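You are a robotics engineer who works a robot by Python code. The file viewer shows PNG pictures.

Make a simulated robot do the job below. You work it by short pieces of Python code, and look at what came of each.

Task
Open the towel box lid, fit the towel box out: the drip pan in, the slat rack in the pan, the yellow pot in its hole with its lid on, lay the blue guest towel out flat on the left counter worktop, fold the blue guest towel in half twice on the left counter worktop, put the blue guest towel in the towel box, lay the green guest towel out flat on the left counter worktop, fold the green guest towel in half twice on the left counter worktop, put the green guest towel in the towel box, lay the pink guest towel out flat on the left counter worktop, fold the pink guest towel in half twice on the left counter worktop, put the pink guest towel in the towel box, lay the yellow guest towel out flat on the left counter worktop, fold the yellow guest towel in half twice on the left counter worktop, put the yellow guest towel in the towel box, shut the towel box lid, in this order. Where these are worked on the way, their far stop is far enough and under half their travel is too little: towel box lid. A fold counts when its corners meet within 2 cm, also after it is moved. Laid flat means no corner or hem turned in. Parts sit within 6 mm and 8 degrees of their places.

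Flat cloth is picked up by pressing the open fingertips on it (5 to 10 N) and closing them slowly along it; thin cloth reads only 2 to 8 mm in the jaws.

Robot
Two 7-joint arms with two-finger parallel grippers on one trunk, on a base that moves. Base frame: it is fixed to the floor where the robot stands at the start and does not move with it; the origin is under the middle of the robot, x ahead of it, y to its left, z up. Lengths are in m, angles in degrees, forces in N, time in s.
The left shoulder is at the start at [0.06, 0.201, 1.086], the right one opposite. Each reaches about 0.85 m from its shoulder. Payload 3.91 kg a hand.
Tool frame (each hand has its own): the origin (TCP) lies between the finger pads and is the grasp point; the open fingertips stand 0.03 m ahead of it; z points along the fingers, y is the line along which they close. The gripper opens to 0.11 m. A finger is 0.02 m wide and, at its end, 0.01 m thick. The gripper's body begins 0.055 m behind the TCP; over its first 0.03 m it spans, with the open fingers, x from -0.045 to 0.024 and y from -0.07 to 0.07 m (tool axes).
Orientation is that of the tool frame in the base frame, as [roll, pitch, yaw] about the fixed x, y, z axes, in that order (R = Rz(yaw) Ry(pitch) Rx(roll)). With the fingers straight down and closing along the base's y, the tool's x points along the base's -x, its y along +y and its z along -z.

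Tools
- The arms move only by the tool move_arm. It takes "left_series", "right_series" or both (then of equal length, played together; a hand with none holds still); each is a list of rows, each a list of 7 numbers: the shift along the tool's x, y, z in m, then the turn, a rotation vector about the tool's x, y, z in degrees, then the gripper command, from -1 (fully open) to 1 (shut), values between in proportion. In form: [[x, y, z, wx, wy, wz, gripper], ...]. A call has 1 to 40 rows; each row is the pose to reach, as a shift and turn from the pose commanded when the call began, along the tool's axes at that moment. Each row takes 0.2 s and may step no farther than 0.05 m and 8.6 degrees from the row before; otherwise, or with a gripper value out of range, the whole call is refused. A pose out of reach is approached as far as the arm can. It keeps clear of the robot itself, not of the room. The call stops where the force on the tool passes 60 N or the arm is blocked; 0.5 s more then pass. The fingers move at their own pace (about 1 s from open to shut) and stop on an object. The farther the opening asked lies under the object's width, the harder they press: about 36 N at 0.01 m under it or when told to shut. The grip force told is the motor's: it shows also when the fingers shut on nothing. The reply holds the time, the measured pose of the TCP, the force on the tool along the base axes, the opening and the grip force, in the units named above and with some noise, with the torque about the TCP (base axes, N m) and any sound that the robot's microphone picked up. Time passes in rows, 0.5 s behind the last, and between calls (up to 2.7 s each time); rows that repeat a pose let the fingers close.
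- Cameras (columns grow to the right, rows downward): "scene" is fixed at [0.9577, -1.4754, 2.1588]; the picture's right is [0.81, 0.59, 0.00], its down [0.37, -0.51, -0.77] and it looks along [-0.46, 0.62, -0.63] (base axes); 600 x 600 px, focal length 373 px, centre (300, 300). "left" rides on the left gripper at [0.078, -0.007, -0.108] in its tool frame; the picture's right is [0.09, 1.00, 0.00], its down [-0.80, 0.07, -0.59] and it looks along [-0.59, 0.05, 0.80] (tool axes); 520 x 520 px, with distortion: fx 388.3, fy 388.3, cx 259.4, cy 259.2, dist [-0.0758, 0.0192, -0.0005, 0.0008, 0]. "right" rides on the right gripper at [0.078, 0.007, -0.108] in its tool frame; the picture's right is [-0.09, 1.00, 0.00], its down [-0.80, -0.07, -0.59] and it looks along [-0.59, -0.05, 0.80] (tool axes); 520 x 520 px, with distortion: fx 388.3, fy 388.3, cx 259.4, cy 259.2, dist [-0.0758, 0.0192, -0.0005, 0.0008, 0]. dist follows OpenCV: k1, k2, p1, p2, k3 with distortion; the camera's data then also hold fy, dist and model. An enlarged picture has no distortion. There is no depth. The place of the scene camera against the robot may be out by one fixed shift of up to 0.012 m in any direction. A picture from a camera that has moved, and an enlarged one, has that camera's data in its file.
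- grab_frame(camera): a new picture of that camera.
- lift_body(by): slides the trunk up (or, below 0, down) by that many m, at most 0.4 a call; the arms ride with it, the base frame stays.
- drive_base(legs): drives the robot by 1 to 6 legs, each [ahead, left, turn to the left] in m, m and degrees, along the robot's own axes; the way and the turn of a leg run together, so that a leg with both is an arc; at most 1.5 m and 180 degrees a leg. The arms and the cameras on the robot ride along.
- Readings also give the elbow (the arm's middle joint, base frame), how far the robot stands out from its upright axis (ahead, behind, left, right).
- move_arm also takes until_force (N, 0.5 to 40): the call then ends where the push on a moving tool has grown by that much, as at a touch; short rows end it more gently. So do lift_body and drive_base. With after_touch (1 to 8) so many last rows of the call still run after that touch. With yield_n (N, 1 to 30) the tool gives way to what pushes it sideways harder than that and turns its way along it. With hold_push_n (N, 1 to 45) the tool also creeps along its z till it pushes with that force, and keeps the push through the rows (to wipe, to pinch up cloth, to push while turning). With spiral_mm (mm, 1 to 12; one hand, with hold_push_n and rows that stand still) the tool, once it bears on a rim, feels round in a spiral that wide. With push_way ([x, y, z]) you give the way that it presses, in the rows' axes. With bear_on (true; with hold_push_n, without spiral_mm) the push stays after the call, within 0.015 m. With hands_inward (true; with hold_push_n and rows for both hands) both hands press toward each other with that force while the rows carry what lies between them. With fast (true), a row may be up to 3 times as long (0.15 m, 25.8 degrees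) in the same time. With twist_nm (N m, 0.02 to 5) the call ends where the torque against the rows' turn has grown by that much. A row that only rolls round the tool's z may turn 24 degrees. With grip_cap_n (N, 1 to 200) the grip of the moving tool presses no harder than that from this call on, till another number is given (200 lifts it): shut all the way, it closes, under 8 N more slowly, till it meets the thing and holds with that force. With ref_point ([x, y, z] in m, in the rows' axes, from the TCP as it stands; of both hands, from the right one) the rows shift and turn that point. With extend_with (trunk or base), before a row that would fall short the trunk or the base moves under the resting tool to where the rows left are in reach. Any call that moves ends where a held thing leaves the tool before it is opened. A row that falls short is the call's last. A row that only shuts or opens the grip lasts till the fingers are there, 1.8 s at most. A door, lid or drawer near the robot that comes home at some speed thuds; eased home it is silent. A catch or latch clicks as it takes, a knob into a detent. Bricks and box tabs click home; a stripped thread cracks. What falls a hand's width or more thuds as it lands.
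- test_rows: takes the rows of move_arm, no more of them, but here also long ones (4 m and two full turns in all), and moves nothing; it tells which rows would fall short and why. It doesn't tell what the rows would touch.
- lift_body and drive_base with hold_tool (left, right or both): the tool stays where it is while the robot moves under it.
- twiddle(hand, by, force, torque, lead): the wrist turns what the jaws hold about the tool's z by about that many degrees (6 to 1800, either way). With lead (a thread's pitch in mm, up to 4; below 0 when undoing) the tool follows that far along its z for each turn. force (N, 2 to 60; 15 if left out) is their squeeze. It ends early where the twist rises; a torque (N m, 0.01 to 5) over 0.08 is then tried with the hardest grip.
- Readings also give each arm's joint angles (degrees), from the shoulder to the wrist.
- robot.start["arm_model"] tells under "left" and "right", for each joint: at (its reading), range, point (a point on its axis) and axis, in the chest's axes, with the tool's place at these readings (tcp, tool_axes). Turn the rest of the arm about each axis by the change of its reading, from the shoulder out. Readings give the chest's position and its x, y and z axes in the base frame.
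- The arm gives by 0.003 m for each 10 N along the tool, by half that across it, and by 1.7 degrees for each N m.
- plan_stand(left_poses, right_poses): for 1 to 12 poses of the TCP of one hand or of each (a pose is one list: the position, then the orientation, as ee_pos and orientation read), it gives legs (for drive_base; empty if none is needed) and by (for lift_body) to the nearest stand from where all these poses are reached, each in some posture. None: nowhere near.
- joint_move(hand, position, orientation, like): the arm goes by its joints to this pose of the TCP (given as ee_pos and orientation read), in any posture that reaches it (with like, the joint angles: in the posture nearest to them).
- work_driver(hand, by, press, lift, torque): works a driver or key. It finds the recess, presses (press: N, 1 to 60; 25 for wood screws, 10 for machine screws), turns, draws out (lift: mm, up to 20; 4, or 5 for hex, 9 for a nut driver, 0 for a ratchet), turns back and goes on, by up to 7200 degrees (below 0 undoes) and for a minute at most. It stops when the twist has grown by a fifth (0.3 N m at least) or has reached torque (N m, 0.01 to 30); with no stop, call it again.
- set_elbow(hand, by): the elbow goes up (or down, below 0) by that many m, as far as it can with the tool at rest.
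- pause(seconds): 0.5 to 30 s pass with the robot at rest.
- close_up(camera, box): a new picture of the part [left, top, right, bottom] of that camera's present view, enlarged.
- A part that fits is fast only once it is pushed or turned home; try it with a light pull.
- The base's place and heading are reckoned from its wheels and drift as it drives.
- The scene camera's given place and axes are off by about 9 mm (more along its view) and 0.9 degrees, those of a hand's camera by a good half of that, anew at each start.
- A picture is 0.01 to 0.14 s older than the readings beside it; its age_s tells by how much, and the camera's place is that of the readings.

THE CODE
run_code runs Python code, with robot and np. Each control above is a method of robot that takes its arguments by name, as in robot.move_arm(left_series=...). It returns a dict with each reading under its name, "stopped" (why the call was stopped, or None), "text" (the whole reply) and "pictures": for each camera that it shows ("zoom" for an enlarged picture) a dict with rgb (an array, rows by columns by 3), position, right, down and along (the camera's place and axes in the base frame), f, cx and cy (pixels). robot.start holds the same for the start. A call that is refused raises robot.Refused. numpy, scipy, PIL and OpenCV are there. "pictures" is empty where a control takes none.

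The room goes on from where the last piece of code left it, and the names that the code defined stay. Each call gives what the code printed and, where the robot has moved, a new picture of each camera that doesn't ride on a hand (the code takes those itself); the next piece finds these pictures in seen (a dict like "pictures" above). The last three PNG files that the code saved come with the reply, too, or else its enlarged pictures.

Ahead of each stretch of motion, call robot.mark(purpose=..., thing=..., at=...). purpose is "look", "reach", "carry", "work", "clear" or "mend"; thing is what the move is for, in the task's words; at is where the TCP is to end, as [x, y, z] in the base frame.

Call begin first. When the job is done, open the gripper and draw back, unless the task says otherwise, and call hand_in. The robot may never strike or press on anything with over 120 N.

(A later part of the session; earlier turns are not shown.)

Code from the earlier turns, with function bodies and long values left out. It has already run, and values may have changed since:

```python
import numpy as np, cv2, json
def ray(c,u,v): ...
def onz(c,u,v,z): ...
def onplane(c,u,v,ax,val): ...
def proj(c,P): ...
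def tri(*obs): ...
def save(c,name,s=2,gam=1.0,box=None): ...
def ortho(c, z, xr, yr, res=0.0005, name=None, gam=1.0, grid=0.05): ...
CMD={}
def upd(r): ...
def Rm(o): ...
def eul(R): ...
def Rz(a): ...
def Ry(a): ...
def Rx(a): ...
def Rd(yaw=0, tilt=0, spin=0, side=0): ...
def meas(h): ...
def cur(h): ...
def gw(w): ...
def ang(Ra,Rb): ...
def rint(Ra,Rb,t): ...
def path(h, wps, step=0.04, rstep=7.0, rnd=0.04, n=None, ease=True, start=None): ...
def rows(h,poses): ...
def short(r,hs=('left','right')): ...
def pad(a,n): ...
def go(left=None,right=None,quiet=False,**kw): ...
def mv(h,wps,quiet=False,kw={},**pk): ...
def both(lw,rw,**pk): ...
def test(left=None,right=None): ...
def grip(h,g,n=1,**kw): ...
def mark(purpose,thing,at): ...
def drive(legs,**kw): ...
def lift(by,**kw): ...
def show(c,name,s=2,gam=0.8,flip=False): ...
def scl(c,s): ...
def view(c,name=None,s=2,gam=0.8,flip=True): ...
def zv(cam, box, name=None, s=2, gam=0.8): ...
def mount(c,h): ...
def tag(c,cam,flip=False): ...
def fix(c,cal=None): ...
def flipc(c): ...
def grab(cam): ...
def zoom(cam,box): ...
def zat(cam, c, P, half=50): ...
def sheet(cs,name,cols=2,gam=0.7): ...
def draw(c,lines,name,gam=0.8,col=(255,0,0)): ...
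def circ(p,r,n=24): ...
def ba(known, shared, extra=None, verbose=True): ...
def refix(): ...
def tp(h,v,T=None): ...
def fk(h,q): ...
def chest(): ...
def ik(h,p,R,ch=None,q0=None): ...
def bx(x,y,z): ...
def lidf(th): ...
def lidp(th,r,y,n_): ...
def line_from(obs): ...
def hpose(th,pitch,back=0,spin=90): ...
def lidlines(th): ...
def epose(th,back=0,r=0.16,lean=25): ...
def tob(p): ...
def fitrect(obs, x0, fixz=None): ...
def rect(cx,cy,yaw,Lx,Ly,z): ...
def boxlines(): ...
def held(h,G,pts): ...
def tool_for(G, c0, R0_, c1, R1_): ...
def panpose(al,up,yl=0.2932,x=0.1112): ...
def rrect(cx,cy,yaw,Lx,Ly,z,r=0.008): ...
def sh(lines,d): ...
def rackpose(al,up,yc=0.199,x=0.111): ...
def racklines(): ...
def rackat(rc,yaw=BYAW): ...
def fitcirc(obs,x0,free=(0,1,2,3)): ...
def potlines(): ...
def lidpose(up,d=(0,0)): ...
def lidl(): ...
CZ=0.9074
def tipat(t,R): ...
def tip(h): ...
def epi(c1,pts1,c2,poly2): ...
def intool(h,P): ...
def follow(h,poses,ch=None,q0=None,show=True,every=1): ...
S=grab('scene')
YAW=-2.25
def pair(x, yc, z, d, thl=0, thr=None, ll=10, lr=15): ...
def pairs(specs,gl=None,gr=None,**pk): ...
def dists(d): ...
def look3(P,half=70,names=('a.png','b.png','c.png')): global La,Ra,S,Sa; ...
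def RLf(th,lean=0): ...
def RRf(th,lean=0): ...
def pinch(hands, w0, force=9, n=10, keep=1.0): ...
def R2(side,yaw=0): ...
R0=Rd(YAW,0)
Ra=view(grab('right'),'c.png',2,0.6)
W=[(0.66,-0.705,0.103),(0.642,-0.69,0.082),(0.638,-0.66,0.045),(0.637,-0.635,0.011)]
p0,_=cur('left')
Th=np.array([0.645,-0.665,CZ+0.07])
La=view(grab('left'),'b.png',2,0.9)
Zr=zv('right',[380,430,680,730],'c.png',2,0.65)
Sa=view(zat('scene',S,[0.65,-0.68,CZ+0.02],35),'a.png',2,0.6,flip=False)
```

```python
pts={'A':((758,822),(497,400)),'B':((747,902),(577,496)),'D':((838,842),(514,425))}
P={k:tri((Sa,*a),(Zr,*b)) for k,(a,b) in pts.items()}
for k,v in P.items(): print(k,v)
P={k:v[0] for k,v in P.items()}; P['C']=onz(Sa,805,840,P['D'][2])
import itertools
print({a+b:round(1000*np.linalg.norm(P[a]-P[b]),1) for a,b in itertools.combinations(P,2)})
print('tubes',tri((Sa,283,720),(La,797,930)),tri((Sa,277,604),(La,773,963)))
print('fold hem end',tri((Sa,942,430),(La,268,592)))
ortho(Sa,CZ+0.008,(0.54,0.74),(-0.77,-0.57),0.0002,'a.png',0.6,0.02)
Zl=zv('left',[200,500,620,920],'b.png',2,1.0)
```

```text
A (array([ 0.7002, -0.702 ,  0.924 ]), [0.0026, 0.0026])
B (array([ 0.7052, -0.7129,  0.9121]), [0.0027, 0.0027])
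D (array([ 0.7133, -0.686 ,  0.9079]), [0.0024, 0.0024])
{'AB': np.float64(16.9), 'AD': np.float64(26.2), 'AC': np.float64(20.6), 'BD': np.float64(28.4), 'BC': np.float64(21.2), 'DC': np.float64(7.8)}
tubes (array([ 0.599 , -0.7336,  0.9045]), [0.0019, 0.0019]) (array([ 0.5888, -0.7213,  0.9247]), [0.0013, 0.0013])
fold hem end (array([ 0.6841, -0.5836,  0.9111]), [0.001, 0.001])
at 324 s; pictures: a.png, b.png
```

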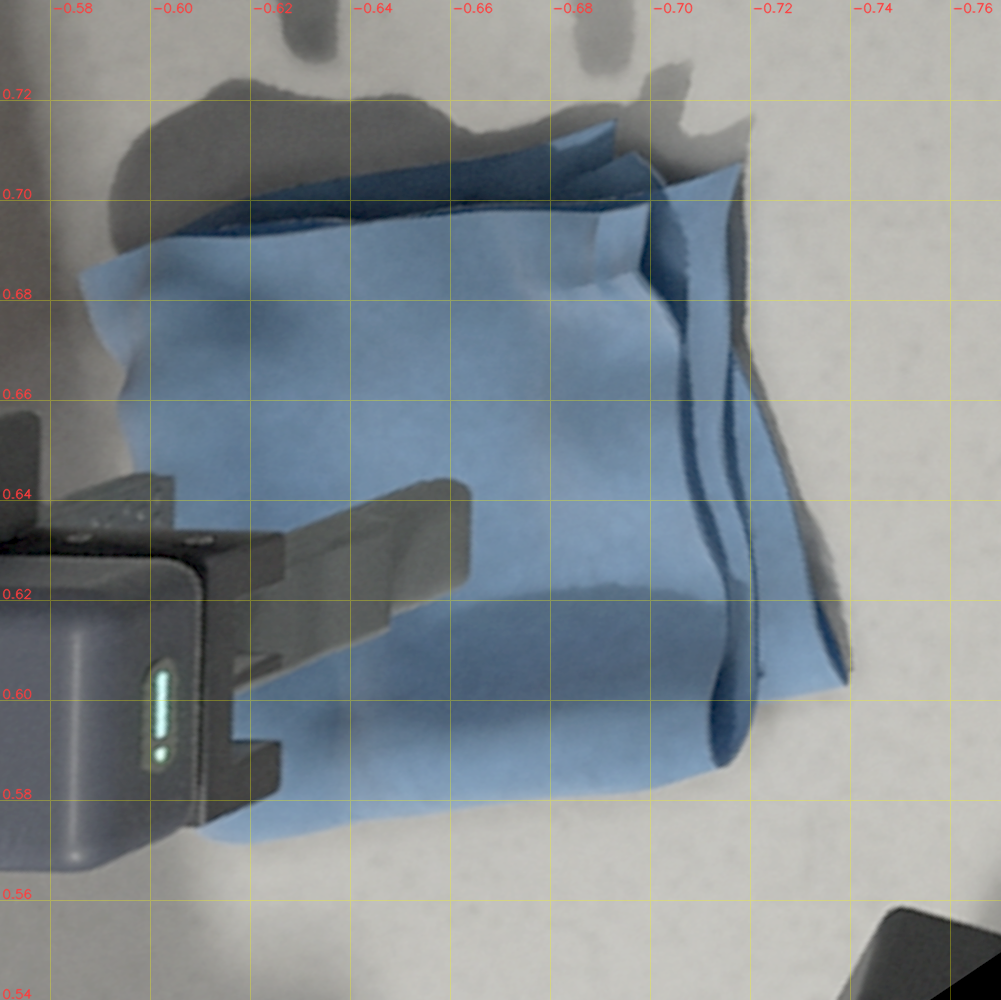

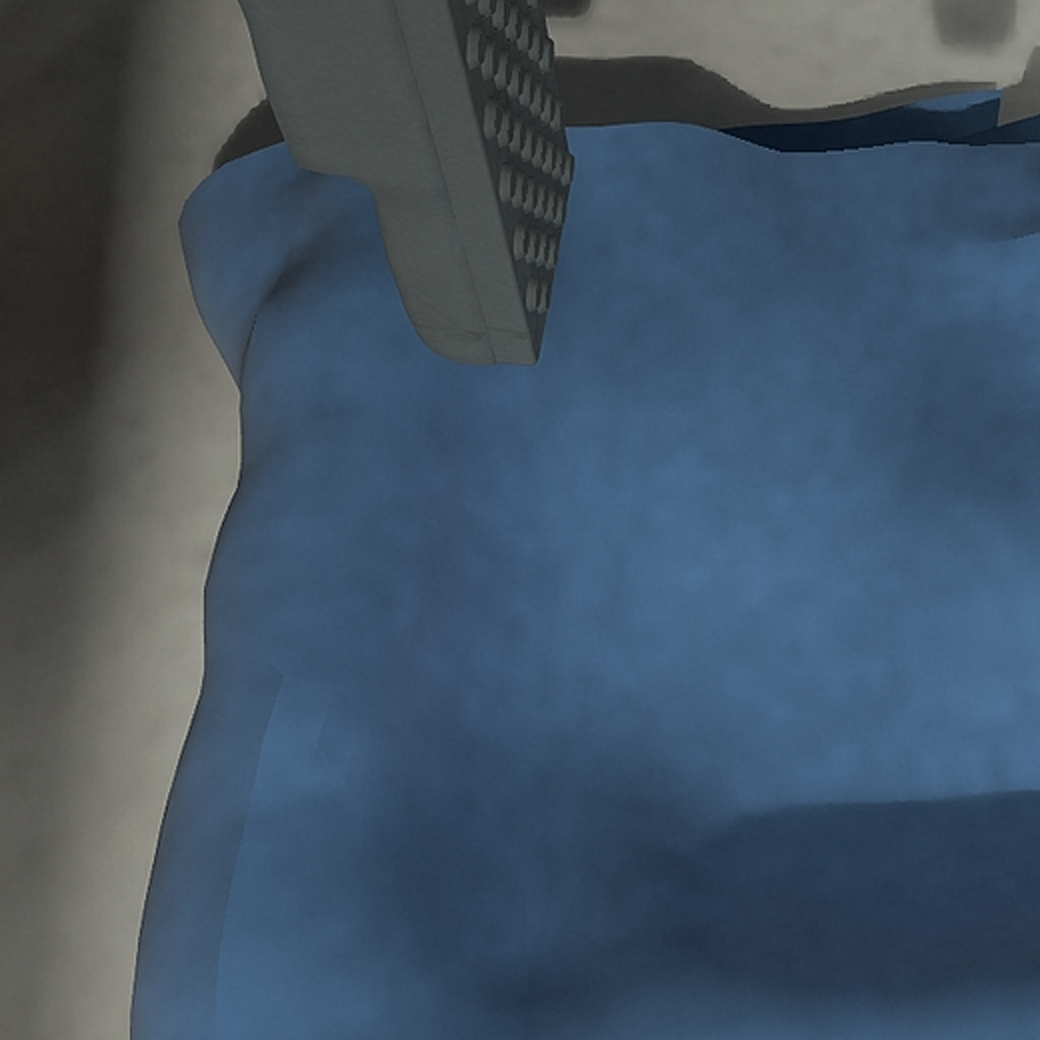

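```python
for uv in ((180,215),(240,390),(238,490),(205,600),(200,700),(160,840),(132,1030)): print(uv,onz(Zl,*uv,CZ+0.008),onz(Zl,*uv,CZ+0.018))
print(onz(La,260,1005,CZ+0.008))
```

```text
(180, 215) [ 0.6825 -0.5854  0.9154] [ 0.6767 -0.5895  0.9254]
(240, 390) [ 0.6594 -0.5981  0.9154] [ 0.6547 -0.6016  0.9254]
(238, 490) [ 0.6472 -0.6006  0.9154] [ 0.6431 -0.604   0.9254]
(205, 600) [ 0.6345 -0.5999  0.9154] [ 0.6311 -0.6033  0.9254]
(200, 700) [ 0.6238 -0.6019  0.9154] [ 0.621  -0.6052  0.9254]
(160, 840) [ 0.6098 -0.6011  0.9154] [ 0.6077 -0.6045  0.9254]
(132, 1030) [ 0.5927 -0.6027  0.9154] [ 0.5914 -0.606   0.9254]
[ 0.5746 -0.609   0.9154]
at 324 s; pictures: none, as the robot has not moved
```

```python
def edgepinch(h,T,yaw,w0,force=7,ws=None,side=-2.5,approach=True):
    # T: tip centre; the +y finger stands outside the edge, the other on the cloth and stays put
    Rp=Rd(yaw,0,0,side); u=-(Rz(yaw)@np.array([0,1.,0])); T=np.array(T,float)
    if approach:
        mark('reach',THING,tipat(T,Rp))
        mv(h,[(tipat(T+[0,0,0.03],Rp),Rp,gw(w0)),(tipat(T,Rp),Rp,gw(w0))],step=0.03,rnd=0.015,quiet=True)
    p0=tipat(T-[0,0,0.001],Rp); ws=ws or list(np.linspace(w0,0.012,5)[1:])
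    ps=[(p0,Rp,gw(w0))]+[(p0+u*(w0-w)/2,Rp,gw(w)) for w in ws]+[(p0+u*(w0-0.007)/2,Rp,1.0)]
    mark('work',THING,ps[-1][0]); r=go(**{h:ps},hold_push_n=force); CMD.clear(); return r
THING='blue guest towel'
r=edgepinch('left',[0.634,-0.616,CZ+0.0075],7,0.042)
T=np.array([0.645,-0.655,CZ+0.125])
mark('mend',THING,tipat(T,R0))
r=mv('left',[(tipat(T,R0),R0,1.0)],step=0.022)
La=view(grab('left'),'b.png',2,0.9)
Zr=zv('right',[300,400,680,780],'c.png',2,0.65)
Sa=view(zat('scene',S,[0.65,-0.67,CZ+0.06],35),'a.png',2,0.6,flip=False)
```

```text
t=326.9 stop=None
 l p=[0.6353, -0.6322, 0.943] o=[-177.8, -0.3, -172.9] F=[-0.2, 2.0, 7.4] M=[0.0, -0.07, 0.02] w=0.0083 gf=19.2 q=[-51.8, 44.5, -30.5, 106.2, 7.5, 42.1, 30.6]
  >> left joints allow a turn about the tool's z of: [260.0, -190.0]
t=328.8 stop=None
 l p=[0.6443, -0.6558, 1.0601] o=[180.0, 0.2, 177.5] F=[-0.3, 0.0, -0.4] M=[0.01, -0.04, 0.03] w=0.0079 gf=17.8 q=[-58.0, 36.6, -31.0, 93.4, 0.7, 64.4, 29.6]
  >> left joints allow a turn about the tool's z of: [250.0, -190.0]
at 330 s; pictures: scene, b.png, c.png, a.png
```

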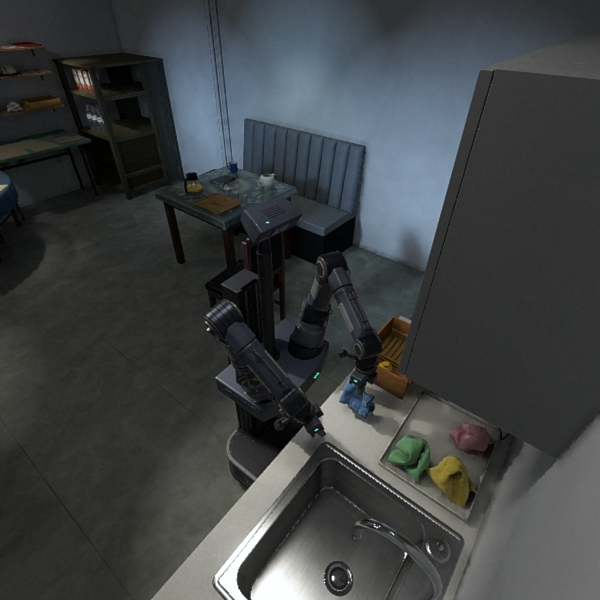

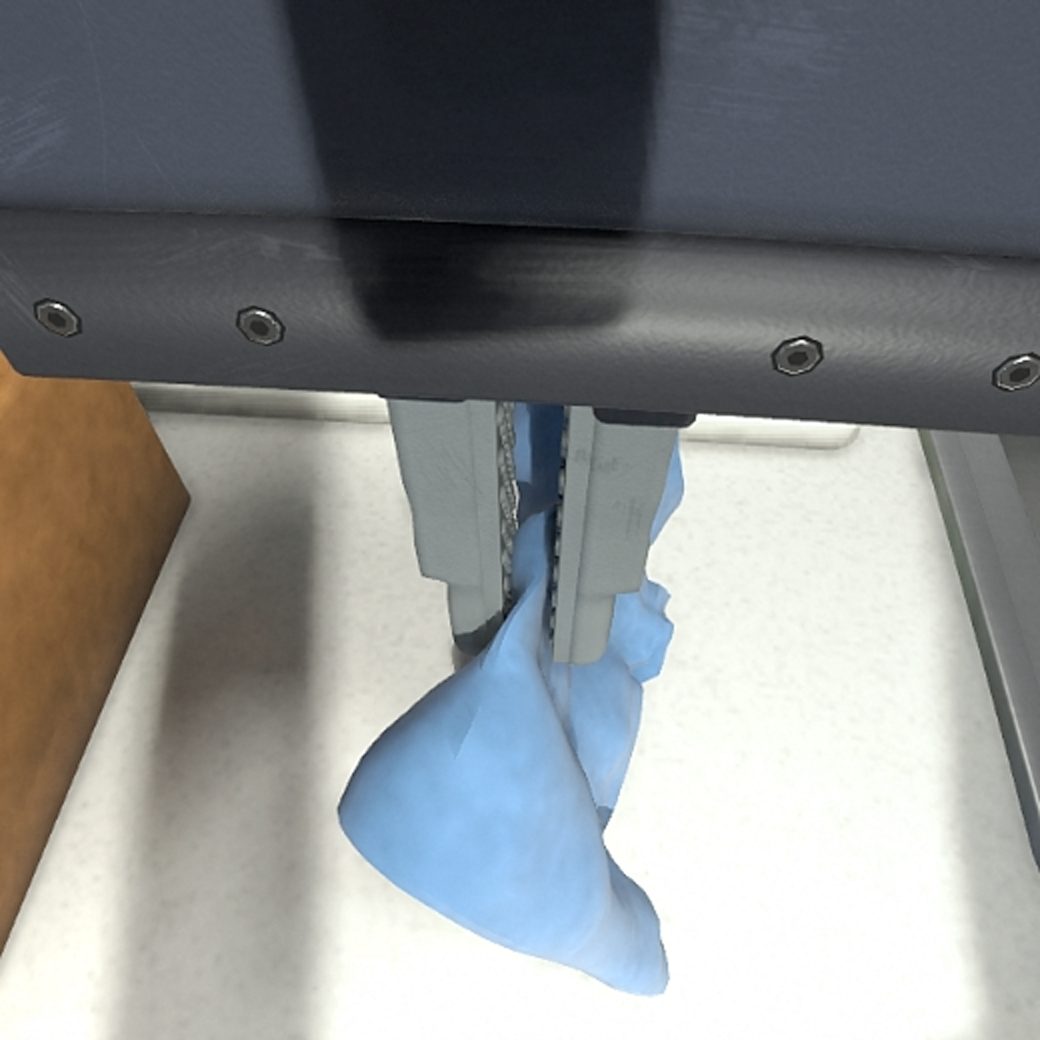

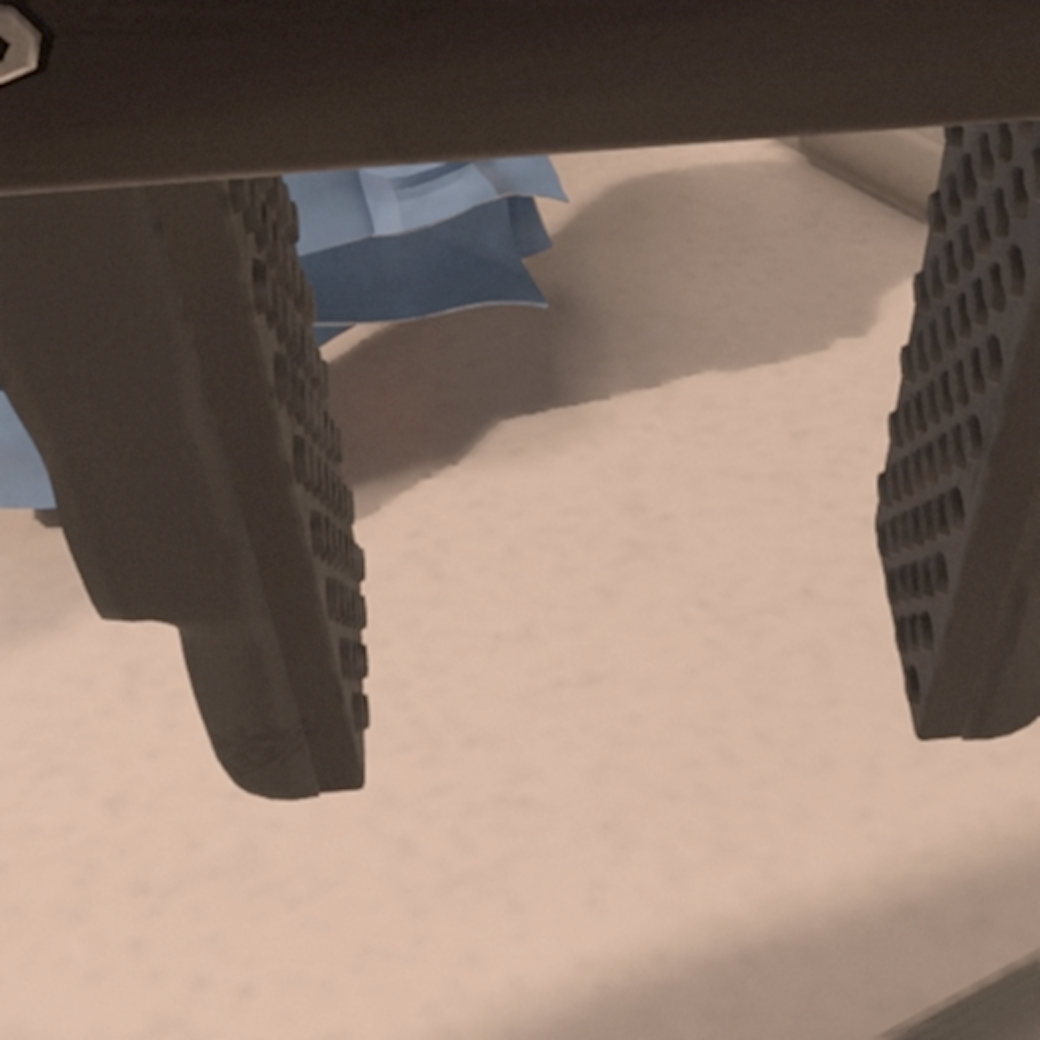

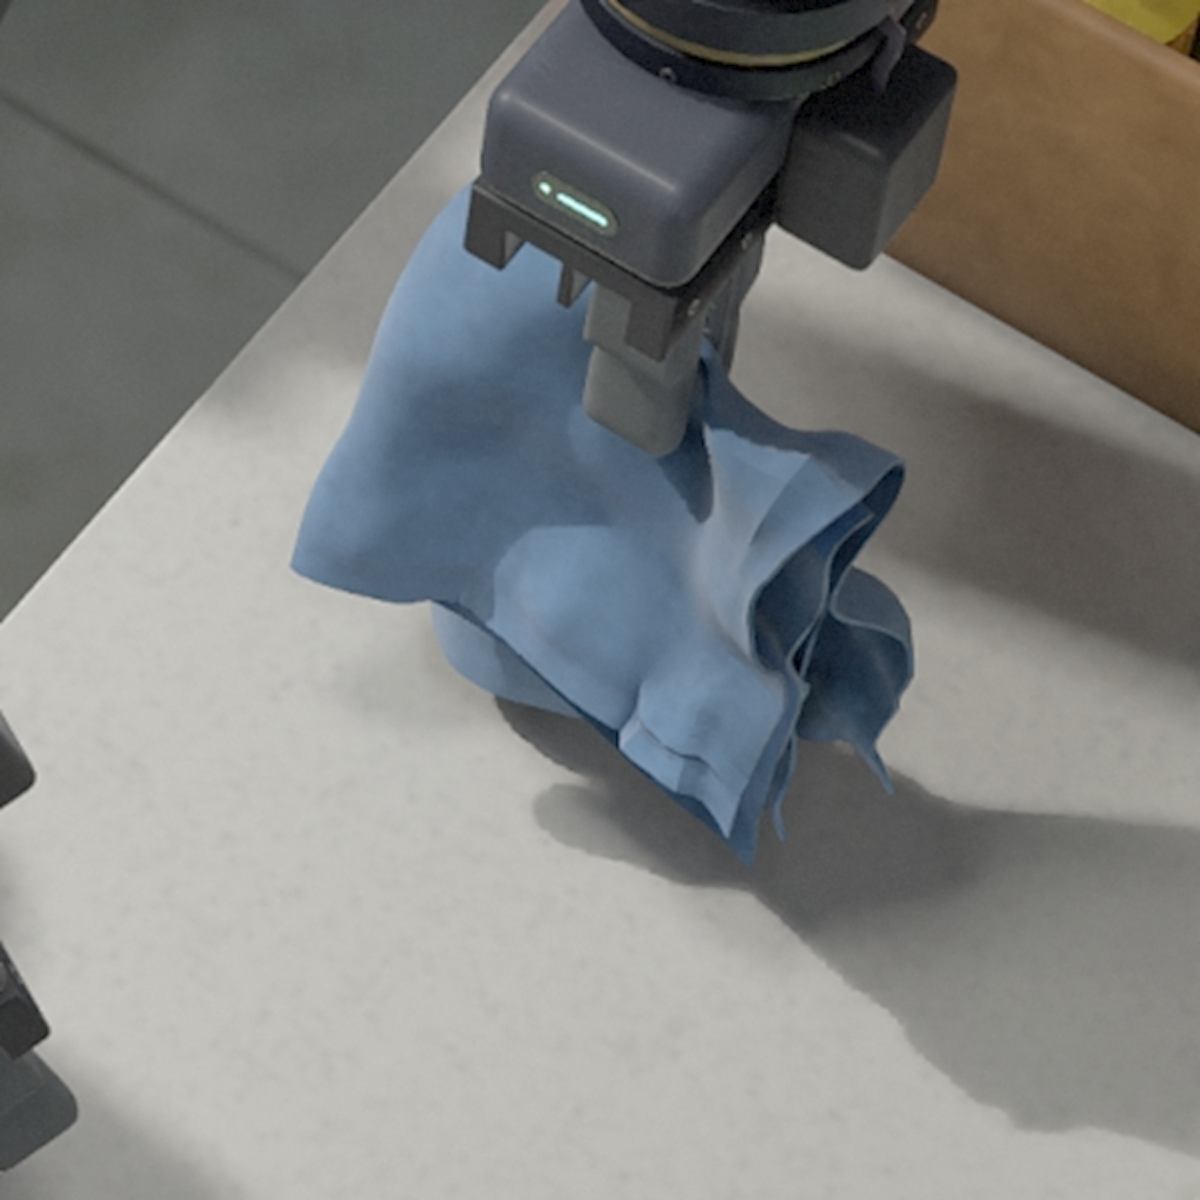

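```python
RL0=RLf(0,0)
T=np.array([0.575,-0.64,CZ+0.125])
mark('mend',THING,tipat(T,RL0))
ps=path('left',[(tipat(T,RL0),RL0,1.0)],rstep=7)
follow('left',ps,every=5)
r=go(left=ps)
La=view(grab('left'),'b.png',2,0.9)
Ra=view(grab('right'),'c.png',2,0.6)
Sa=view(zat('scene',S,[0.59,-0.66,CZ+0.06],35),'a.png',2,0.6,flip=False)
```

```text
0 [ 0.642 -0.654  1.032] [-57.  36. -30.  93.   0.  65.  26.] 0.0 [ 0.4 -0.5  1.4]
5 [ 0.616 -0.649  1.032] [-55.  31. -23.  99.  -5.  64.  -0.] 0.0 [ 0.4  -0.47  1.41]
10 [ 0.591 -0.643  1.032] [-52.  27. -15. 103. -10.  63. -27.] 0.0 [ 0.39 -0.45  1.41]
14 [ 0.575 -0.64   1.032] [-50.  25. -11. 106. -12.  63. -44.] 0.0 [ 0.39 -0.43  1.41]
t=333.0 stop=None
 l p=[0.575, -0.6401, 1.0599] o=[180.0, -0.2, 87.7] F=[-0.2, 0.1, -0.5] M=[0.01, -0.03, 0.0] w=0.0079 gf=19.0 q=[-49.6, 24.8, -10.6, 106.8, -12.5, 62.4, -43.7]
  >> left joints allow a turn about the tool's z of: [140.0, -250.0]
at 334 s; pictures: scene, b.png, c.png, a.png
```

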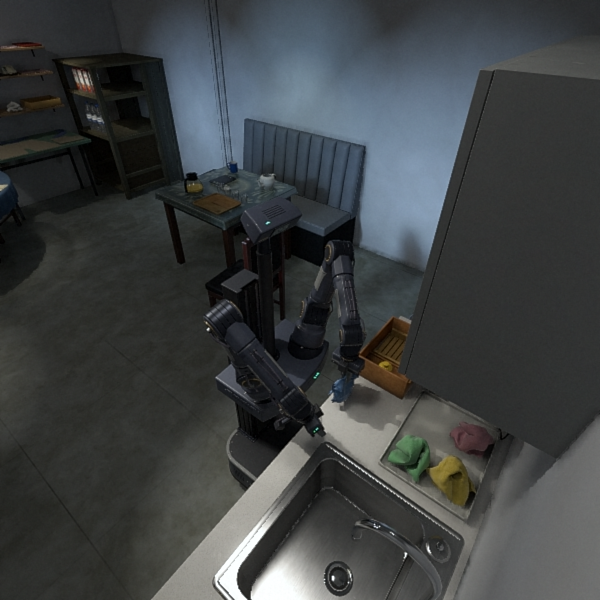

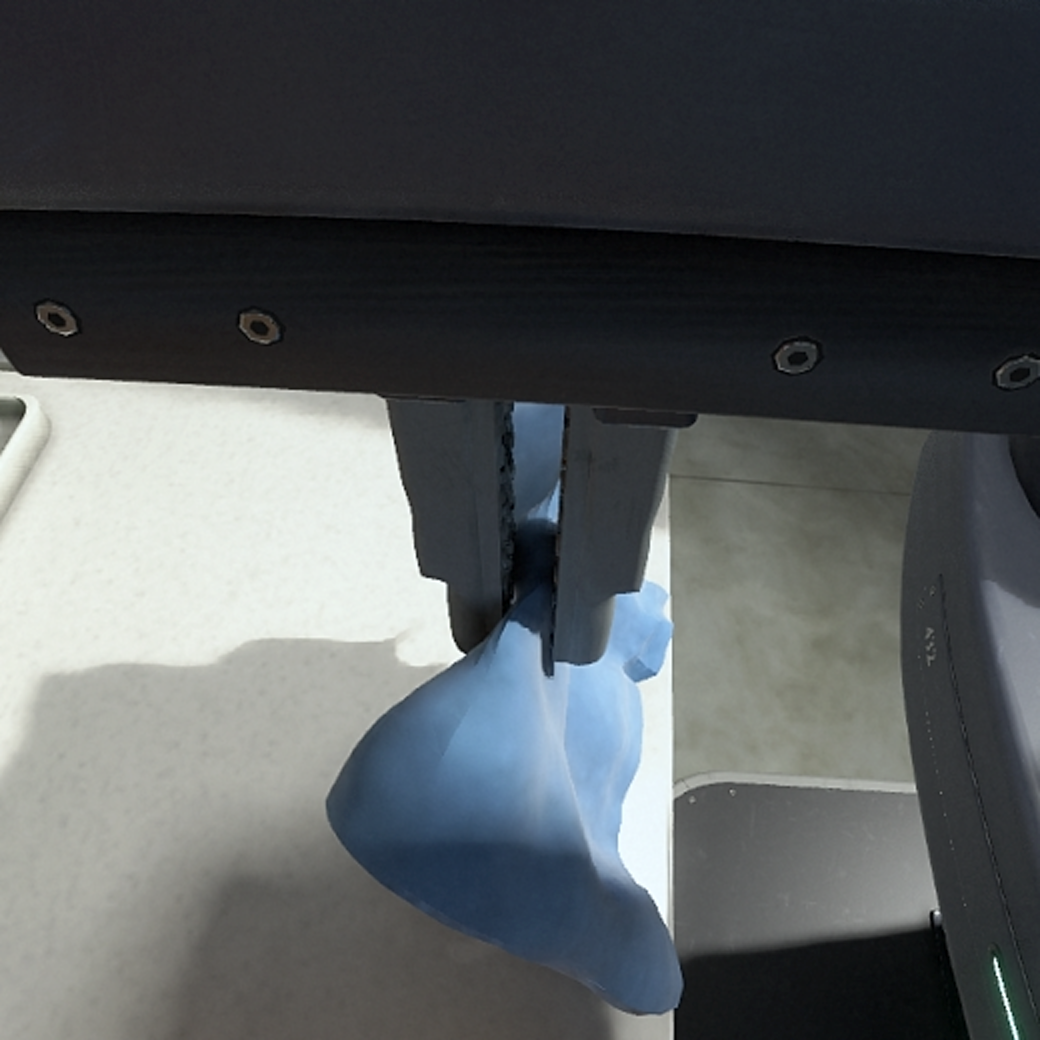

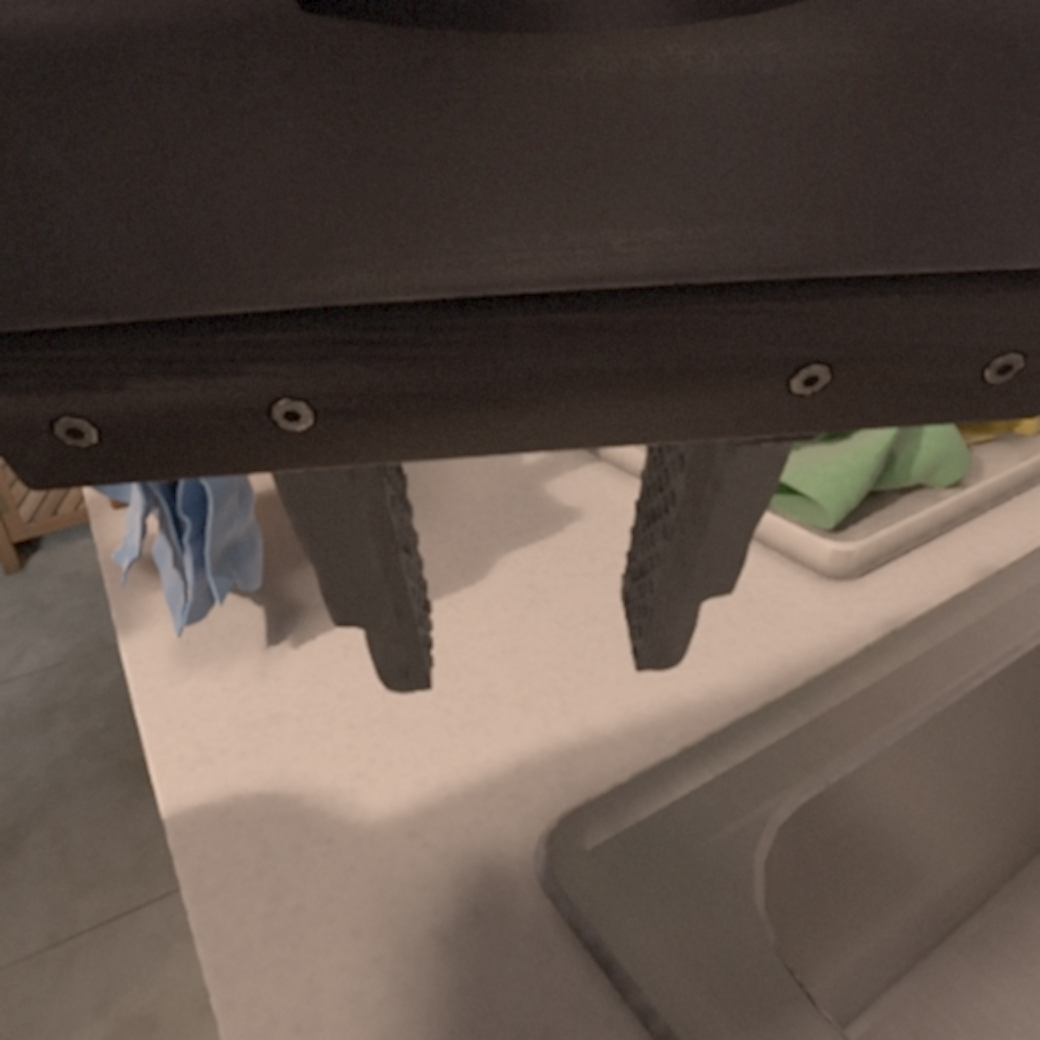

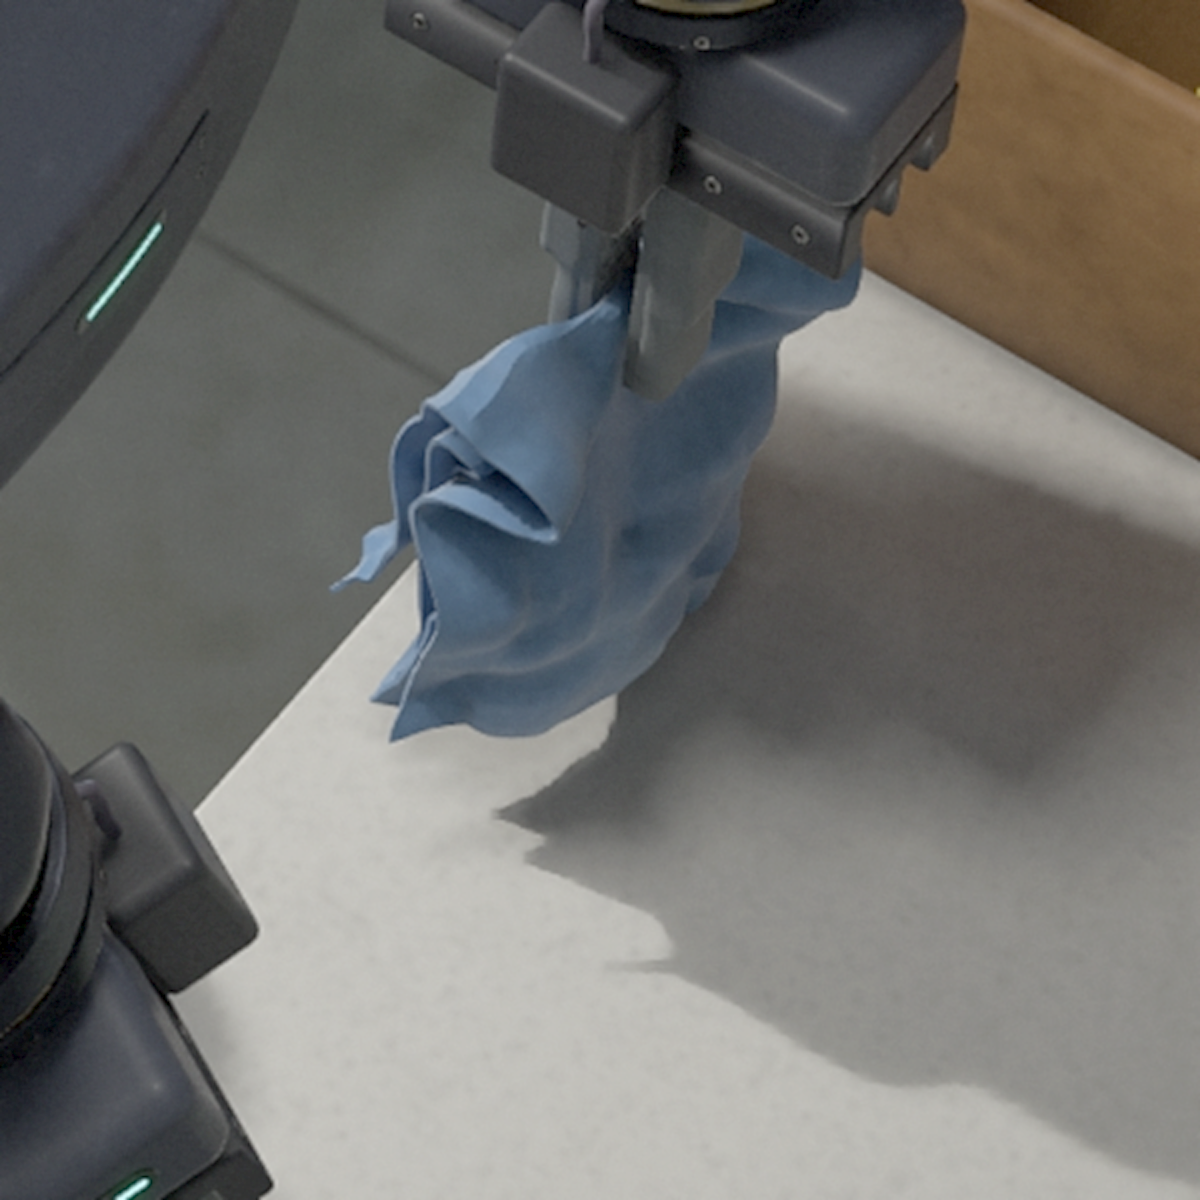

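```python
W=[(0.583,-0.645,0.108),(0.605,-0.655,0.075),(0.63,-0.66,0.04),(0.648,-0.66,0.014)]
mark('mend',THING,tipat([0.648,-0.66,CZ+0.014],RL0))
r=mv('left',[(tipat([x,y,CZ+z],RL0),RL0,1.0) for x,y,z in W],step=0.02,rnd=0.02)
p0,_=cur('left')
Th=np.array([0.64,-0.635,CZ+0.085])
mark('clear',THING,tipat(Th,RL0))
r=go(left=[(p0+[0.006,0,0.001],RL0,gw(0.02)),(p0+[0.012,0,0.003],RL0,gw(0.036)),(p0+[0.014,0,0.012],RL0,gw(0.045))]+path('left',[(p0+[0.012,0,0.04],RL0),(tipat(Th,RL0),RL0)],start=(p0+[0.014,0,0.012],RL0,gw(0.045)),step=0.025,rnd=0.015))
La=view(grab('left'),'b.png',2,0.9)
Ra=view(grab('right'),'c.png',2,0.6)
Sa=view(zat('scene',S,[0.61,-0.66,CZ+0.02],35),'a.png',2,0.6,flip=False)
```

```text
t=335.7 stop=None
 l p=[0.6481, -0.6604, 0.9492] o=[179.9, 0.1, 87.4] F=[-0.5, -0.4, 0.8] M=[0.01, -0.02, 0.02] w=0.0079 gf=17.9 q=[-40.7, 44.7, -11.6, 99.6, -11.9, 47.5, -50.1]
  >> left joints allow a turn about the tool's z of: [160.0, -280.0]
t=337.7 stop=None
 l p=[0.6397, -0.6358, 1.0198] o=[-179.9, 0.1, 87.3] F=[-0.3, 0.2, -0.1] M=[-0.01, -0.03, 0.01] w=0.0454 gf=0.0 q=[-41.4, 34.2, -11.2, 99.9, -12.6, 57.7, -51.4]
  >> left joints allow a turn about the tool's z of: [160.0, -280.0]
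at 338 s; pictures: scene, b.png, c.png, a.png
```

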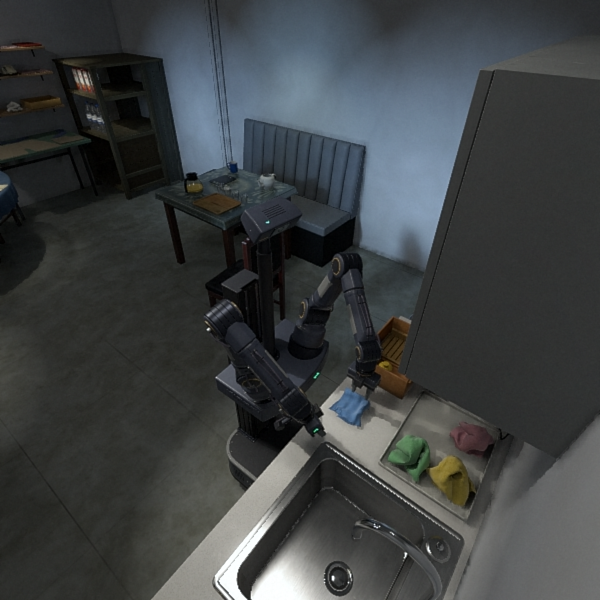

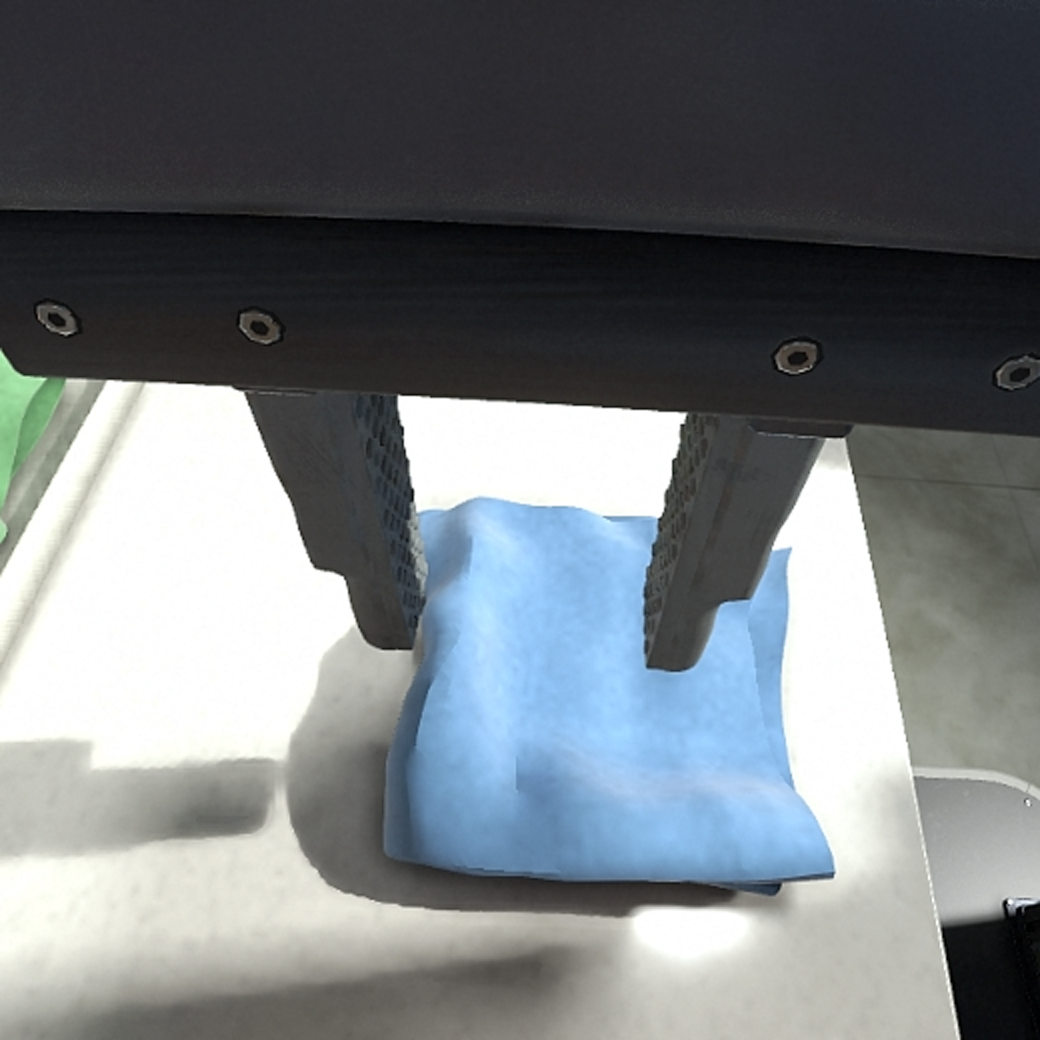

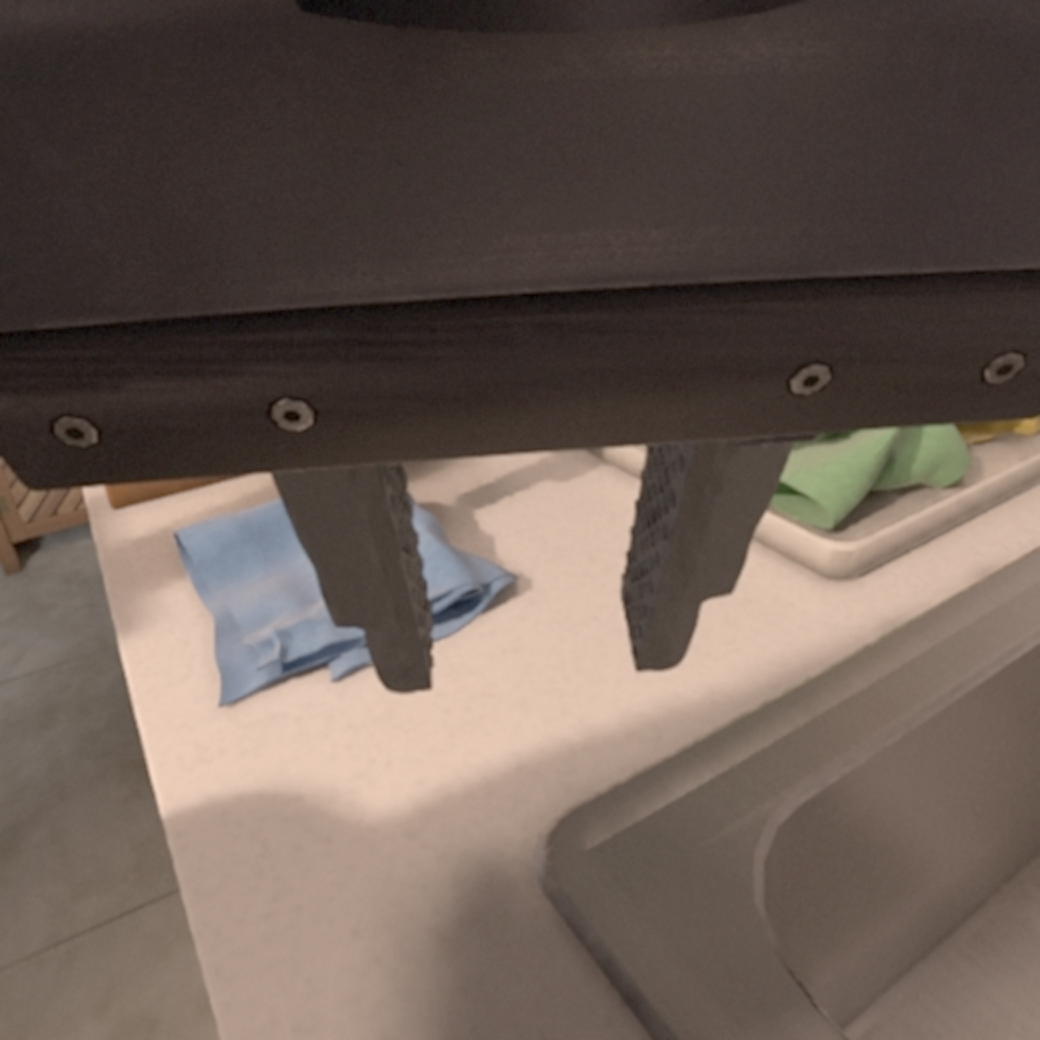

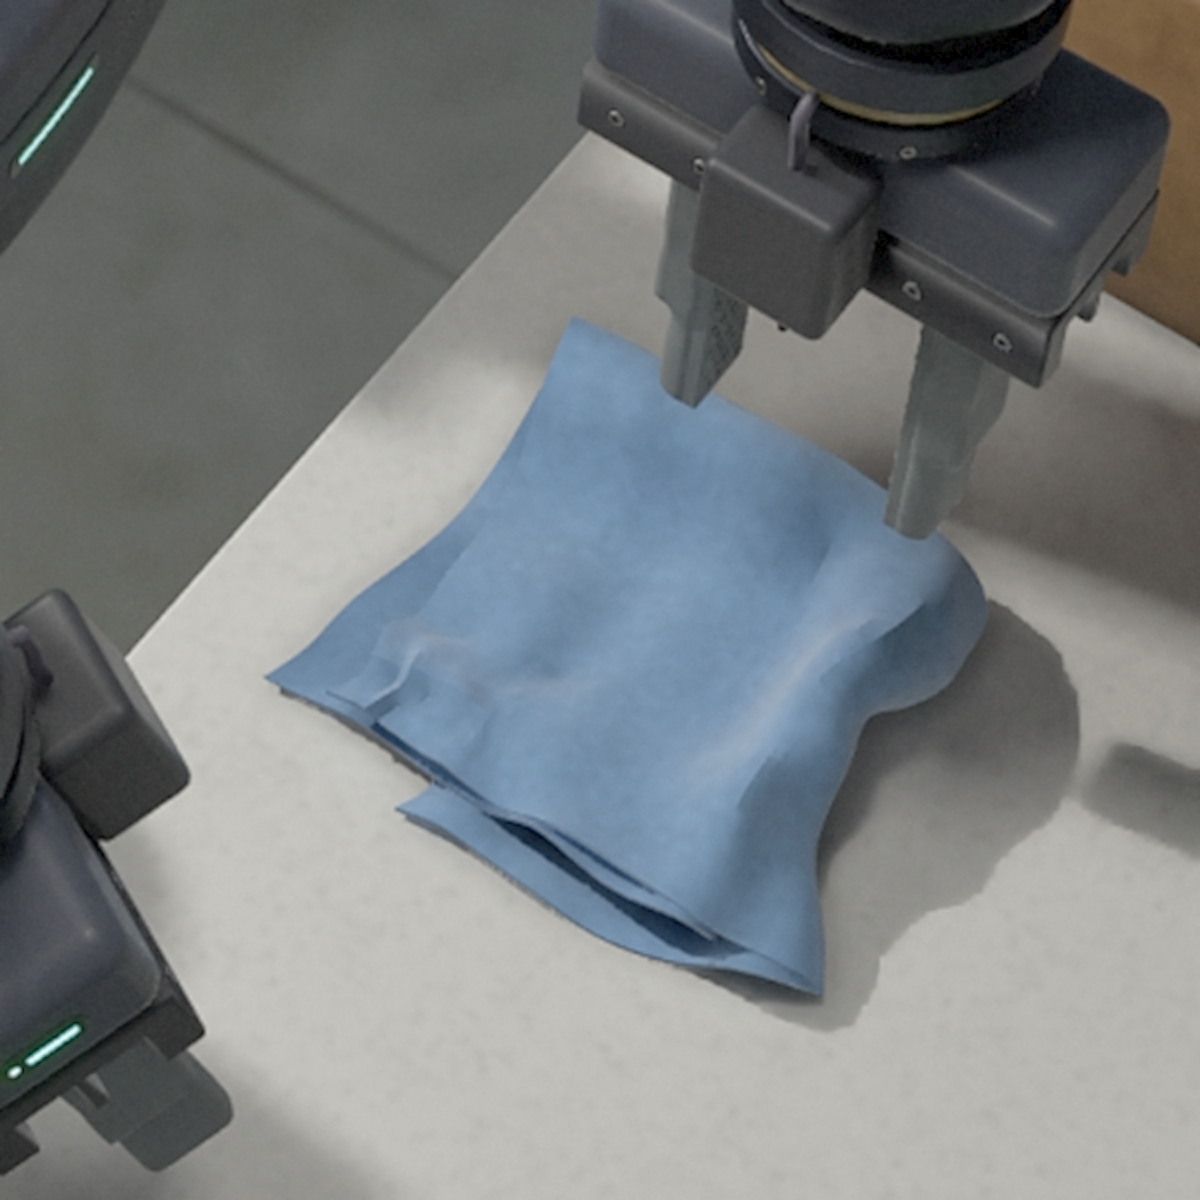

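```python
Zr=zv('right',[180,560,400,780],'c.png',2,0.65)
Zs=view(zat('scene',S,[0.575,-0.715,CZ+0.005],18),'a.png',2,0.6,flip=False)
def nf(xc,y,z,d,lf=5,ln=5,th=0):
    # left hand far (camera to the tray), right hand near (camera to the robot); both close along y; th leans the fingers toward +y
    ex=Rz(YAW)@np.array([1.,0,0]); c=np.array([xc,y,z])
    RL=Rz(YAW)@Rx(th)@Rd(-180,lf); RR=Rz(YAW)@Rx(th)@Rd(0,ln)
    return (tipat(c+ex*d/2,RL),RL),(tipat(c-ex*d/2,RR),RR)
def chk(ws,gl=None,gr=None):
    d=both([a+(gl,) for a,b in ws],[b+(gr,) for a,b in ws]); r=test(**d); return d
print('near/far'); d=chk([pair(0.665,-0.675,CZ+0.12,0.22,0,0,5,5),nf(0.665,-0.675,CZ+0.12,0.21),nf(0.665,-0.675,CZ+0.006,0.21),nf(0.665,-0.675,CZ+0.15,0.21)])
print('pair close'); d=chk([pair(0.665,-0.675,CZ+0.12,0.22,0,0,5,5),pair(0.665,-0.675,CZ+0.006,0.10,0,0,6,6),pair(0.665,-0.675,CZ+0.15,0.10,0,0,6,6)])
```

```text
near/far
every row is in reach
pair close
every row is in reach
at 338 s; pictures: scene, c.png, a.png
```

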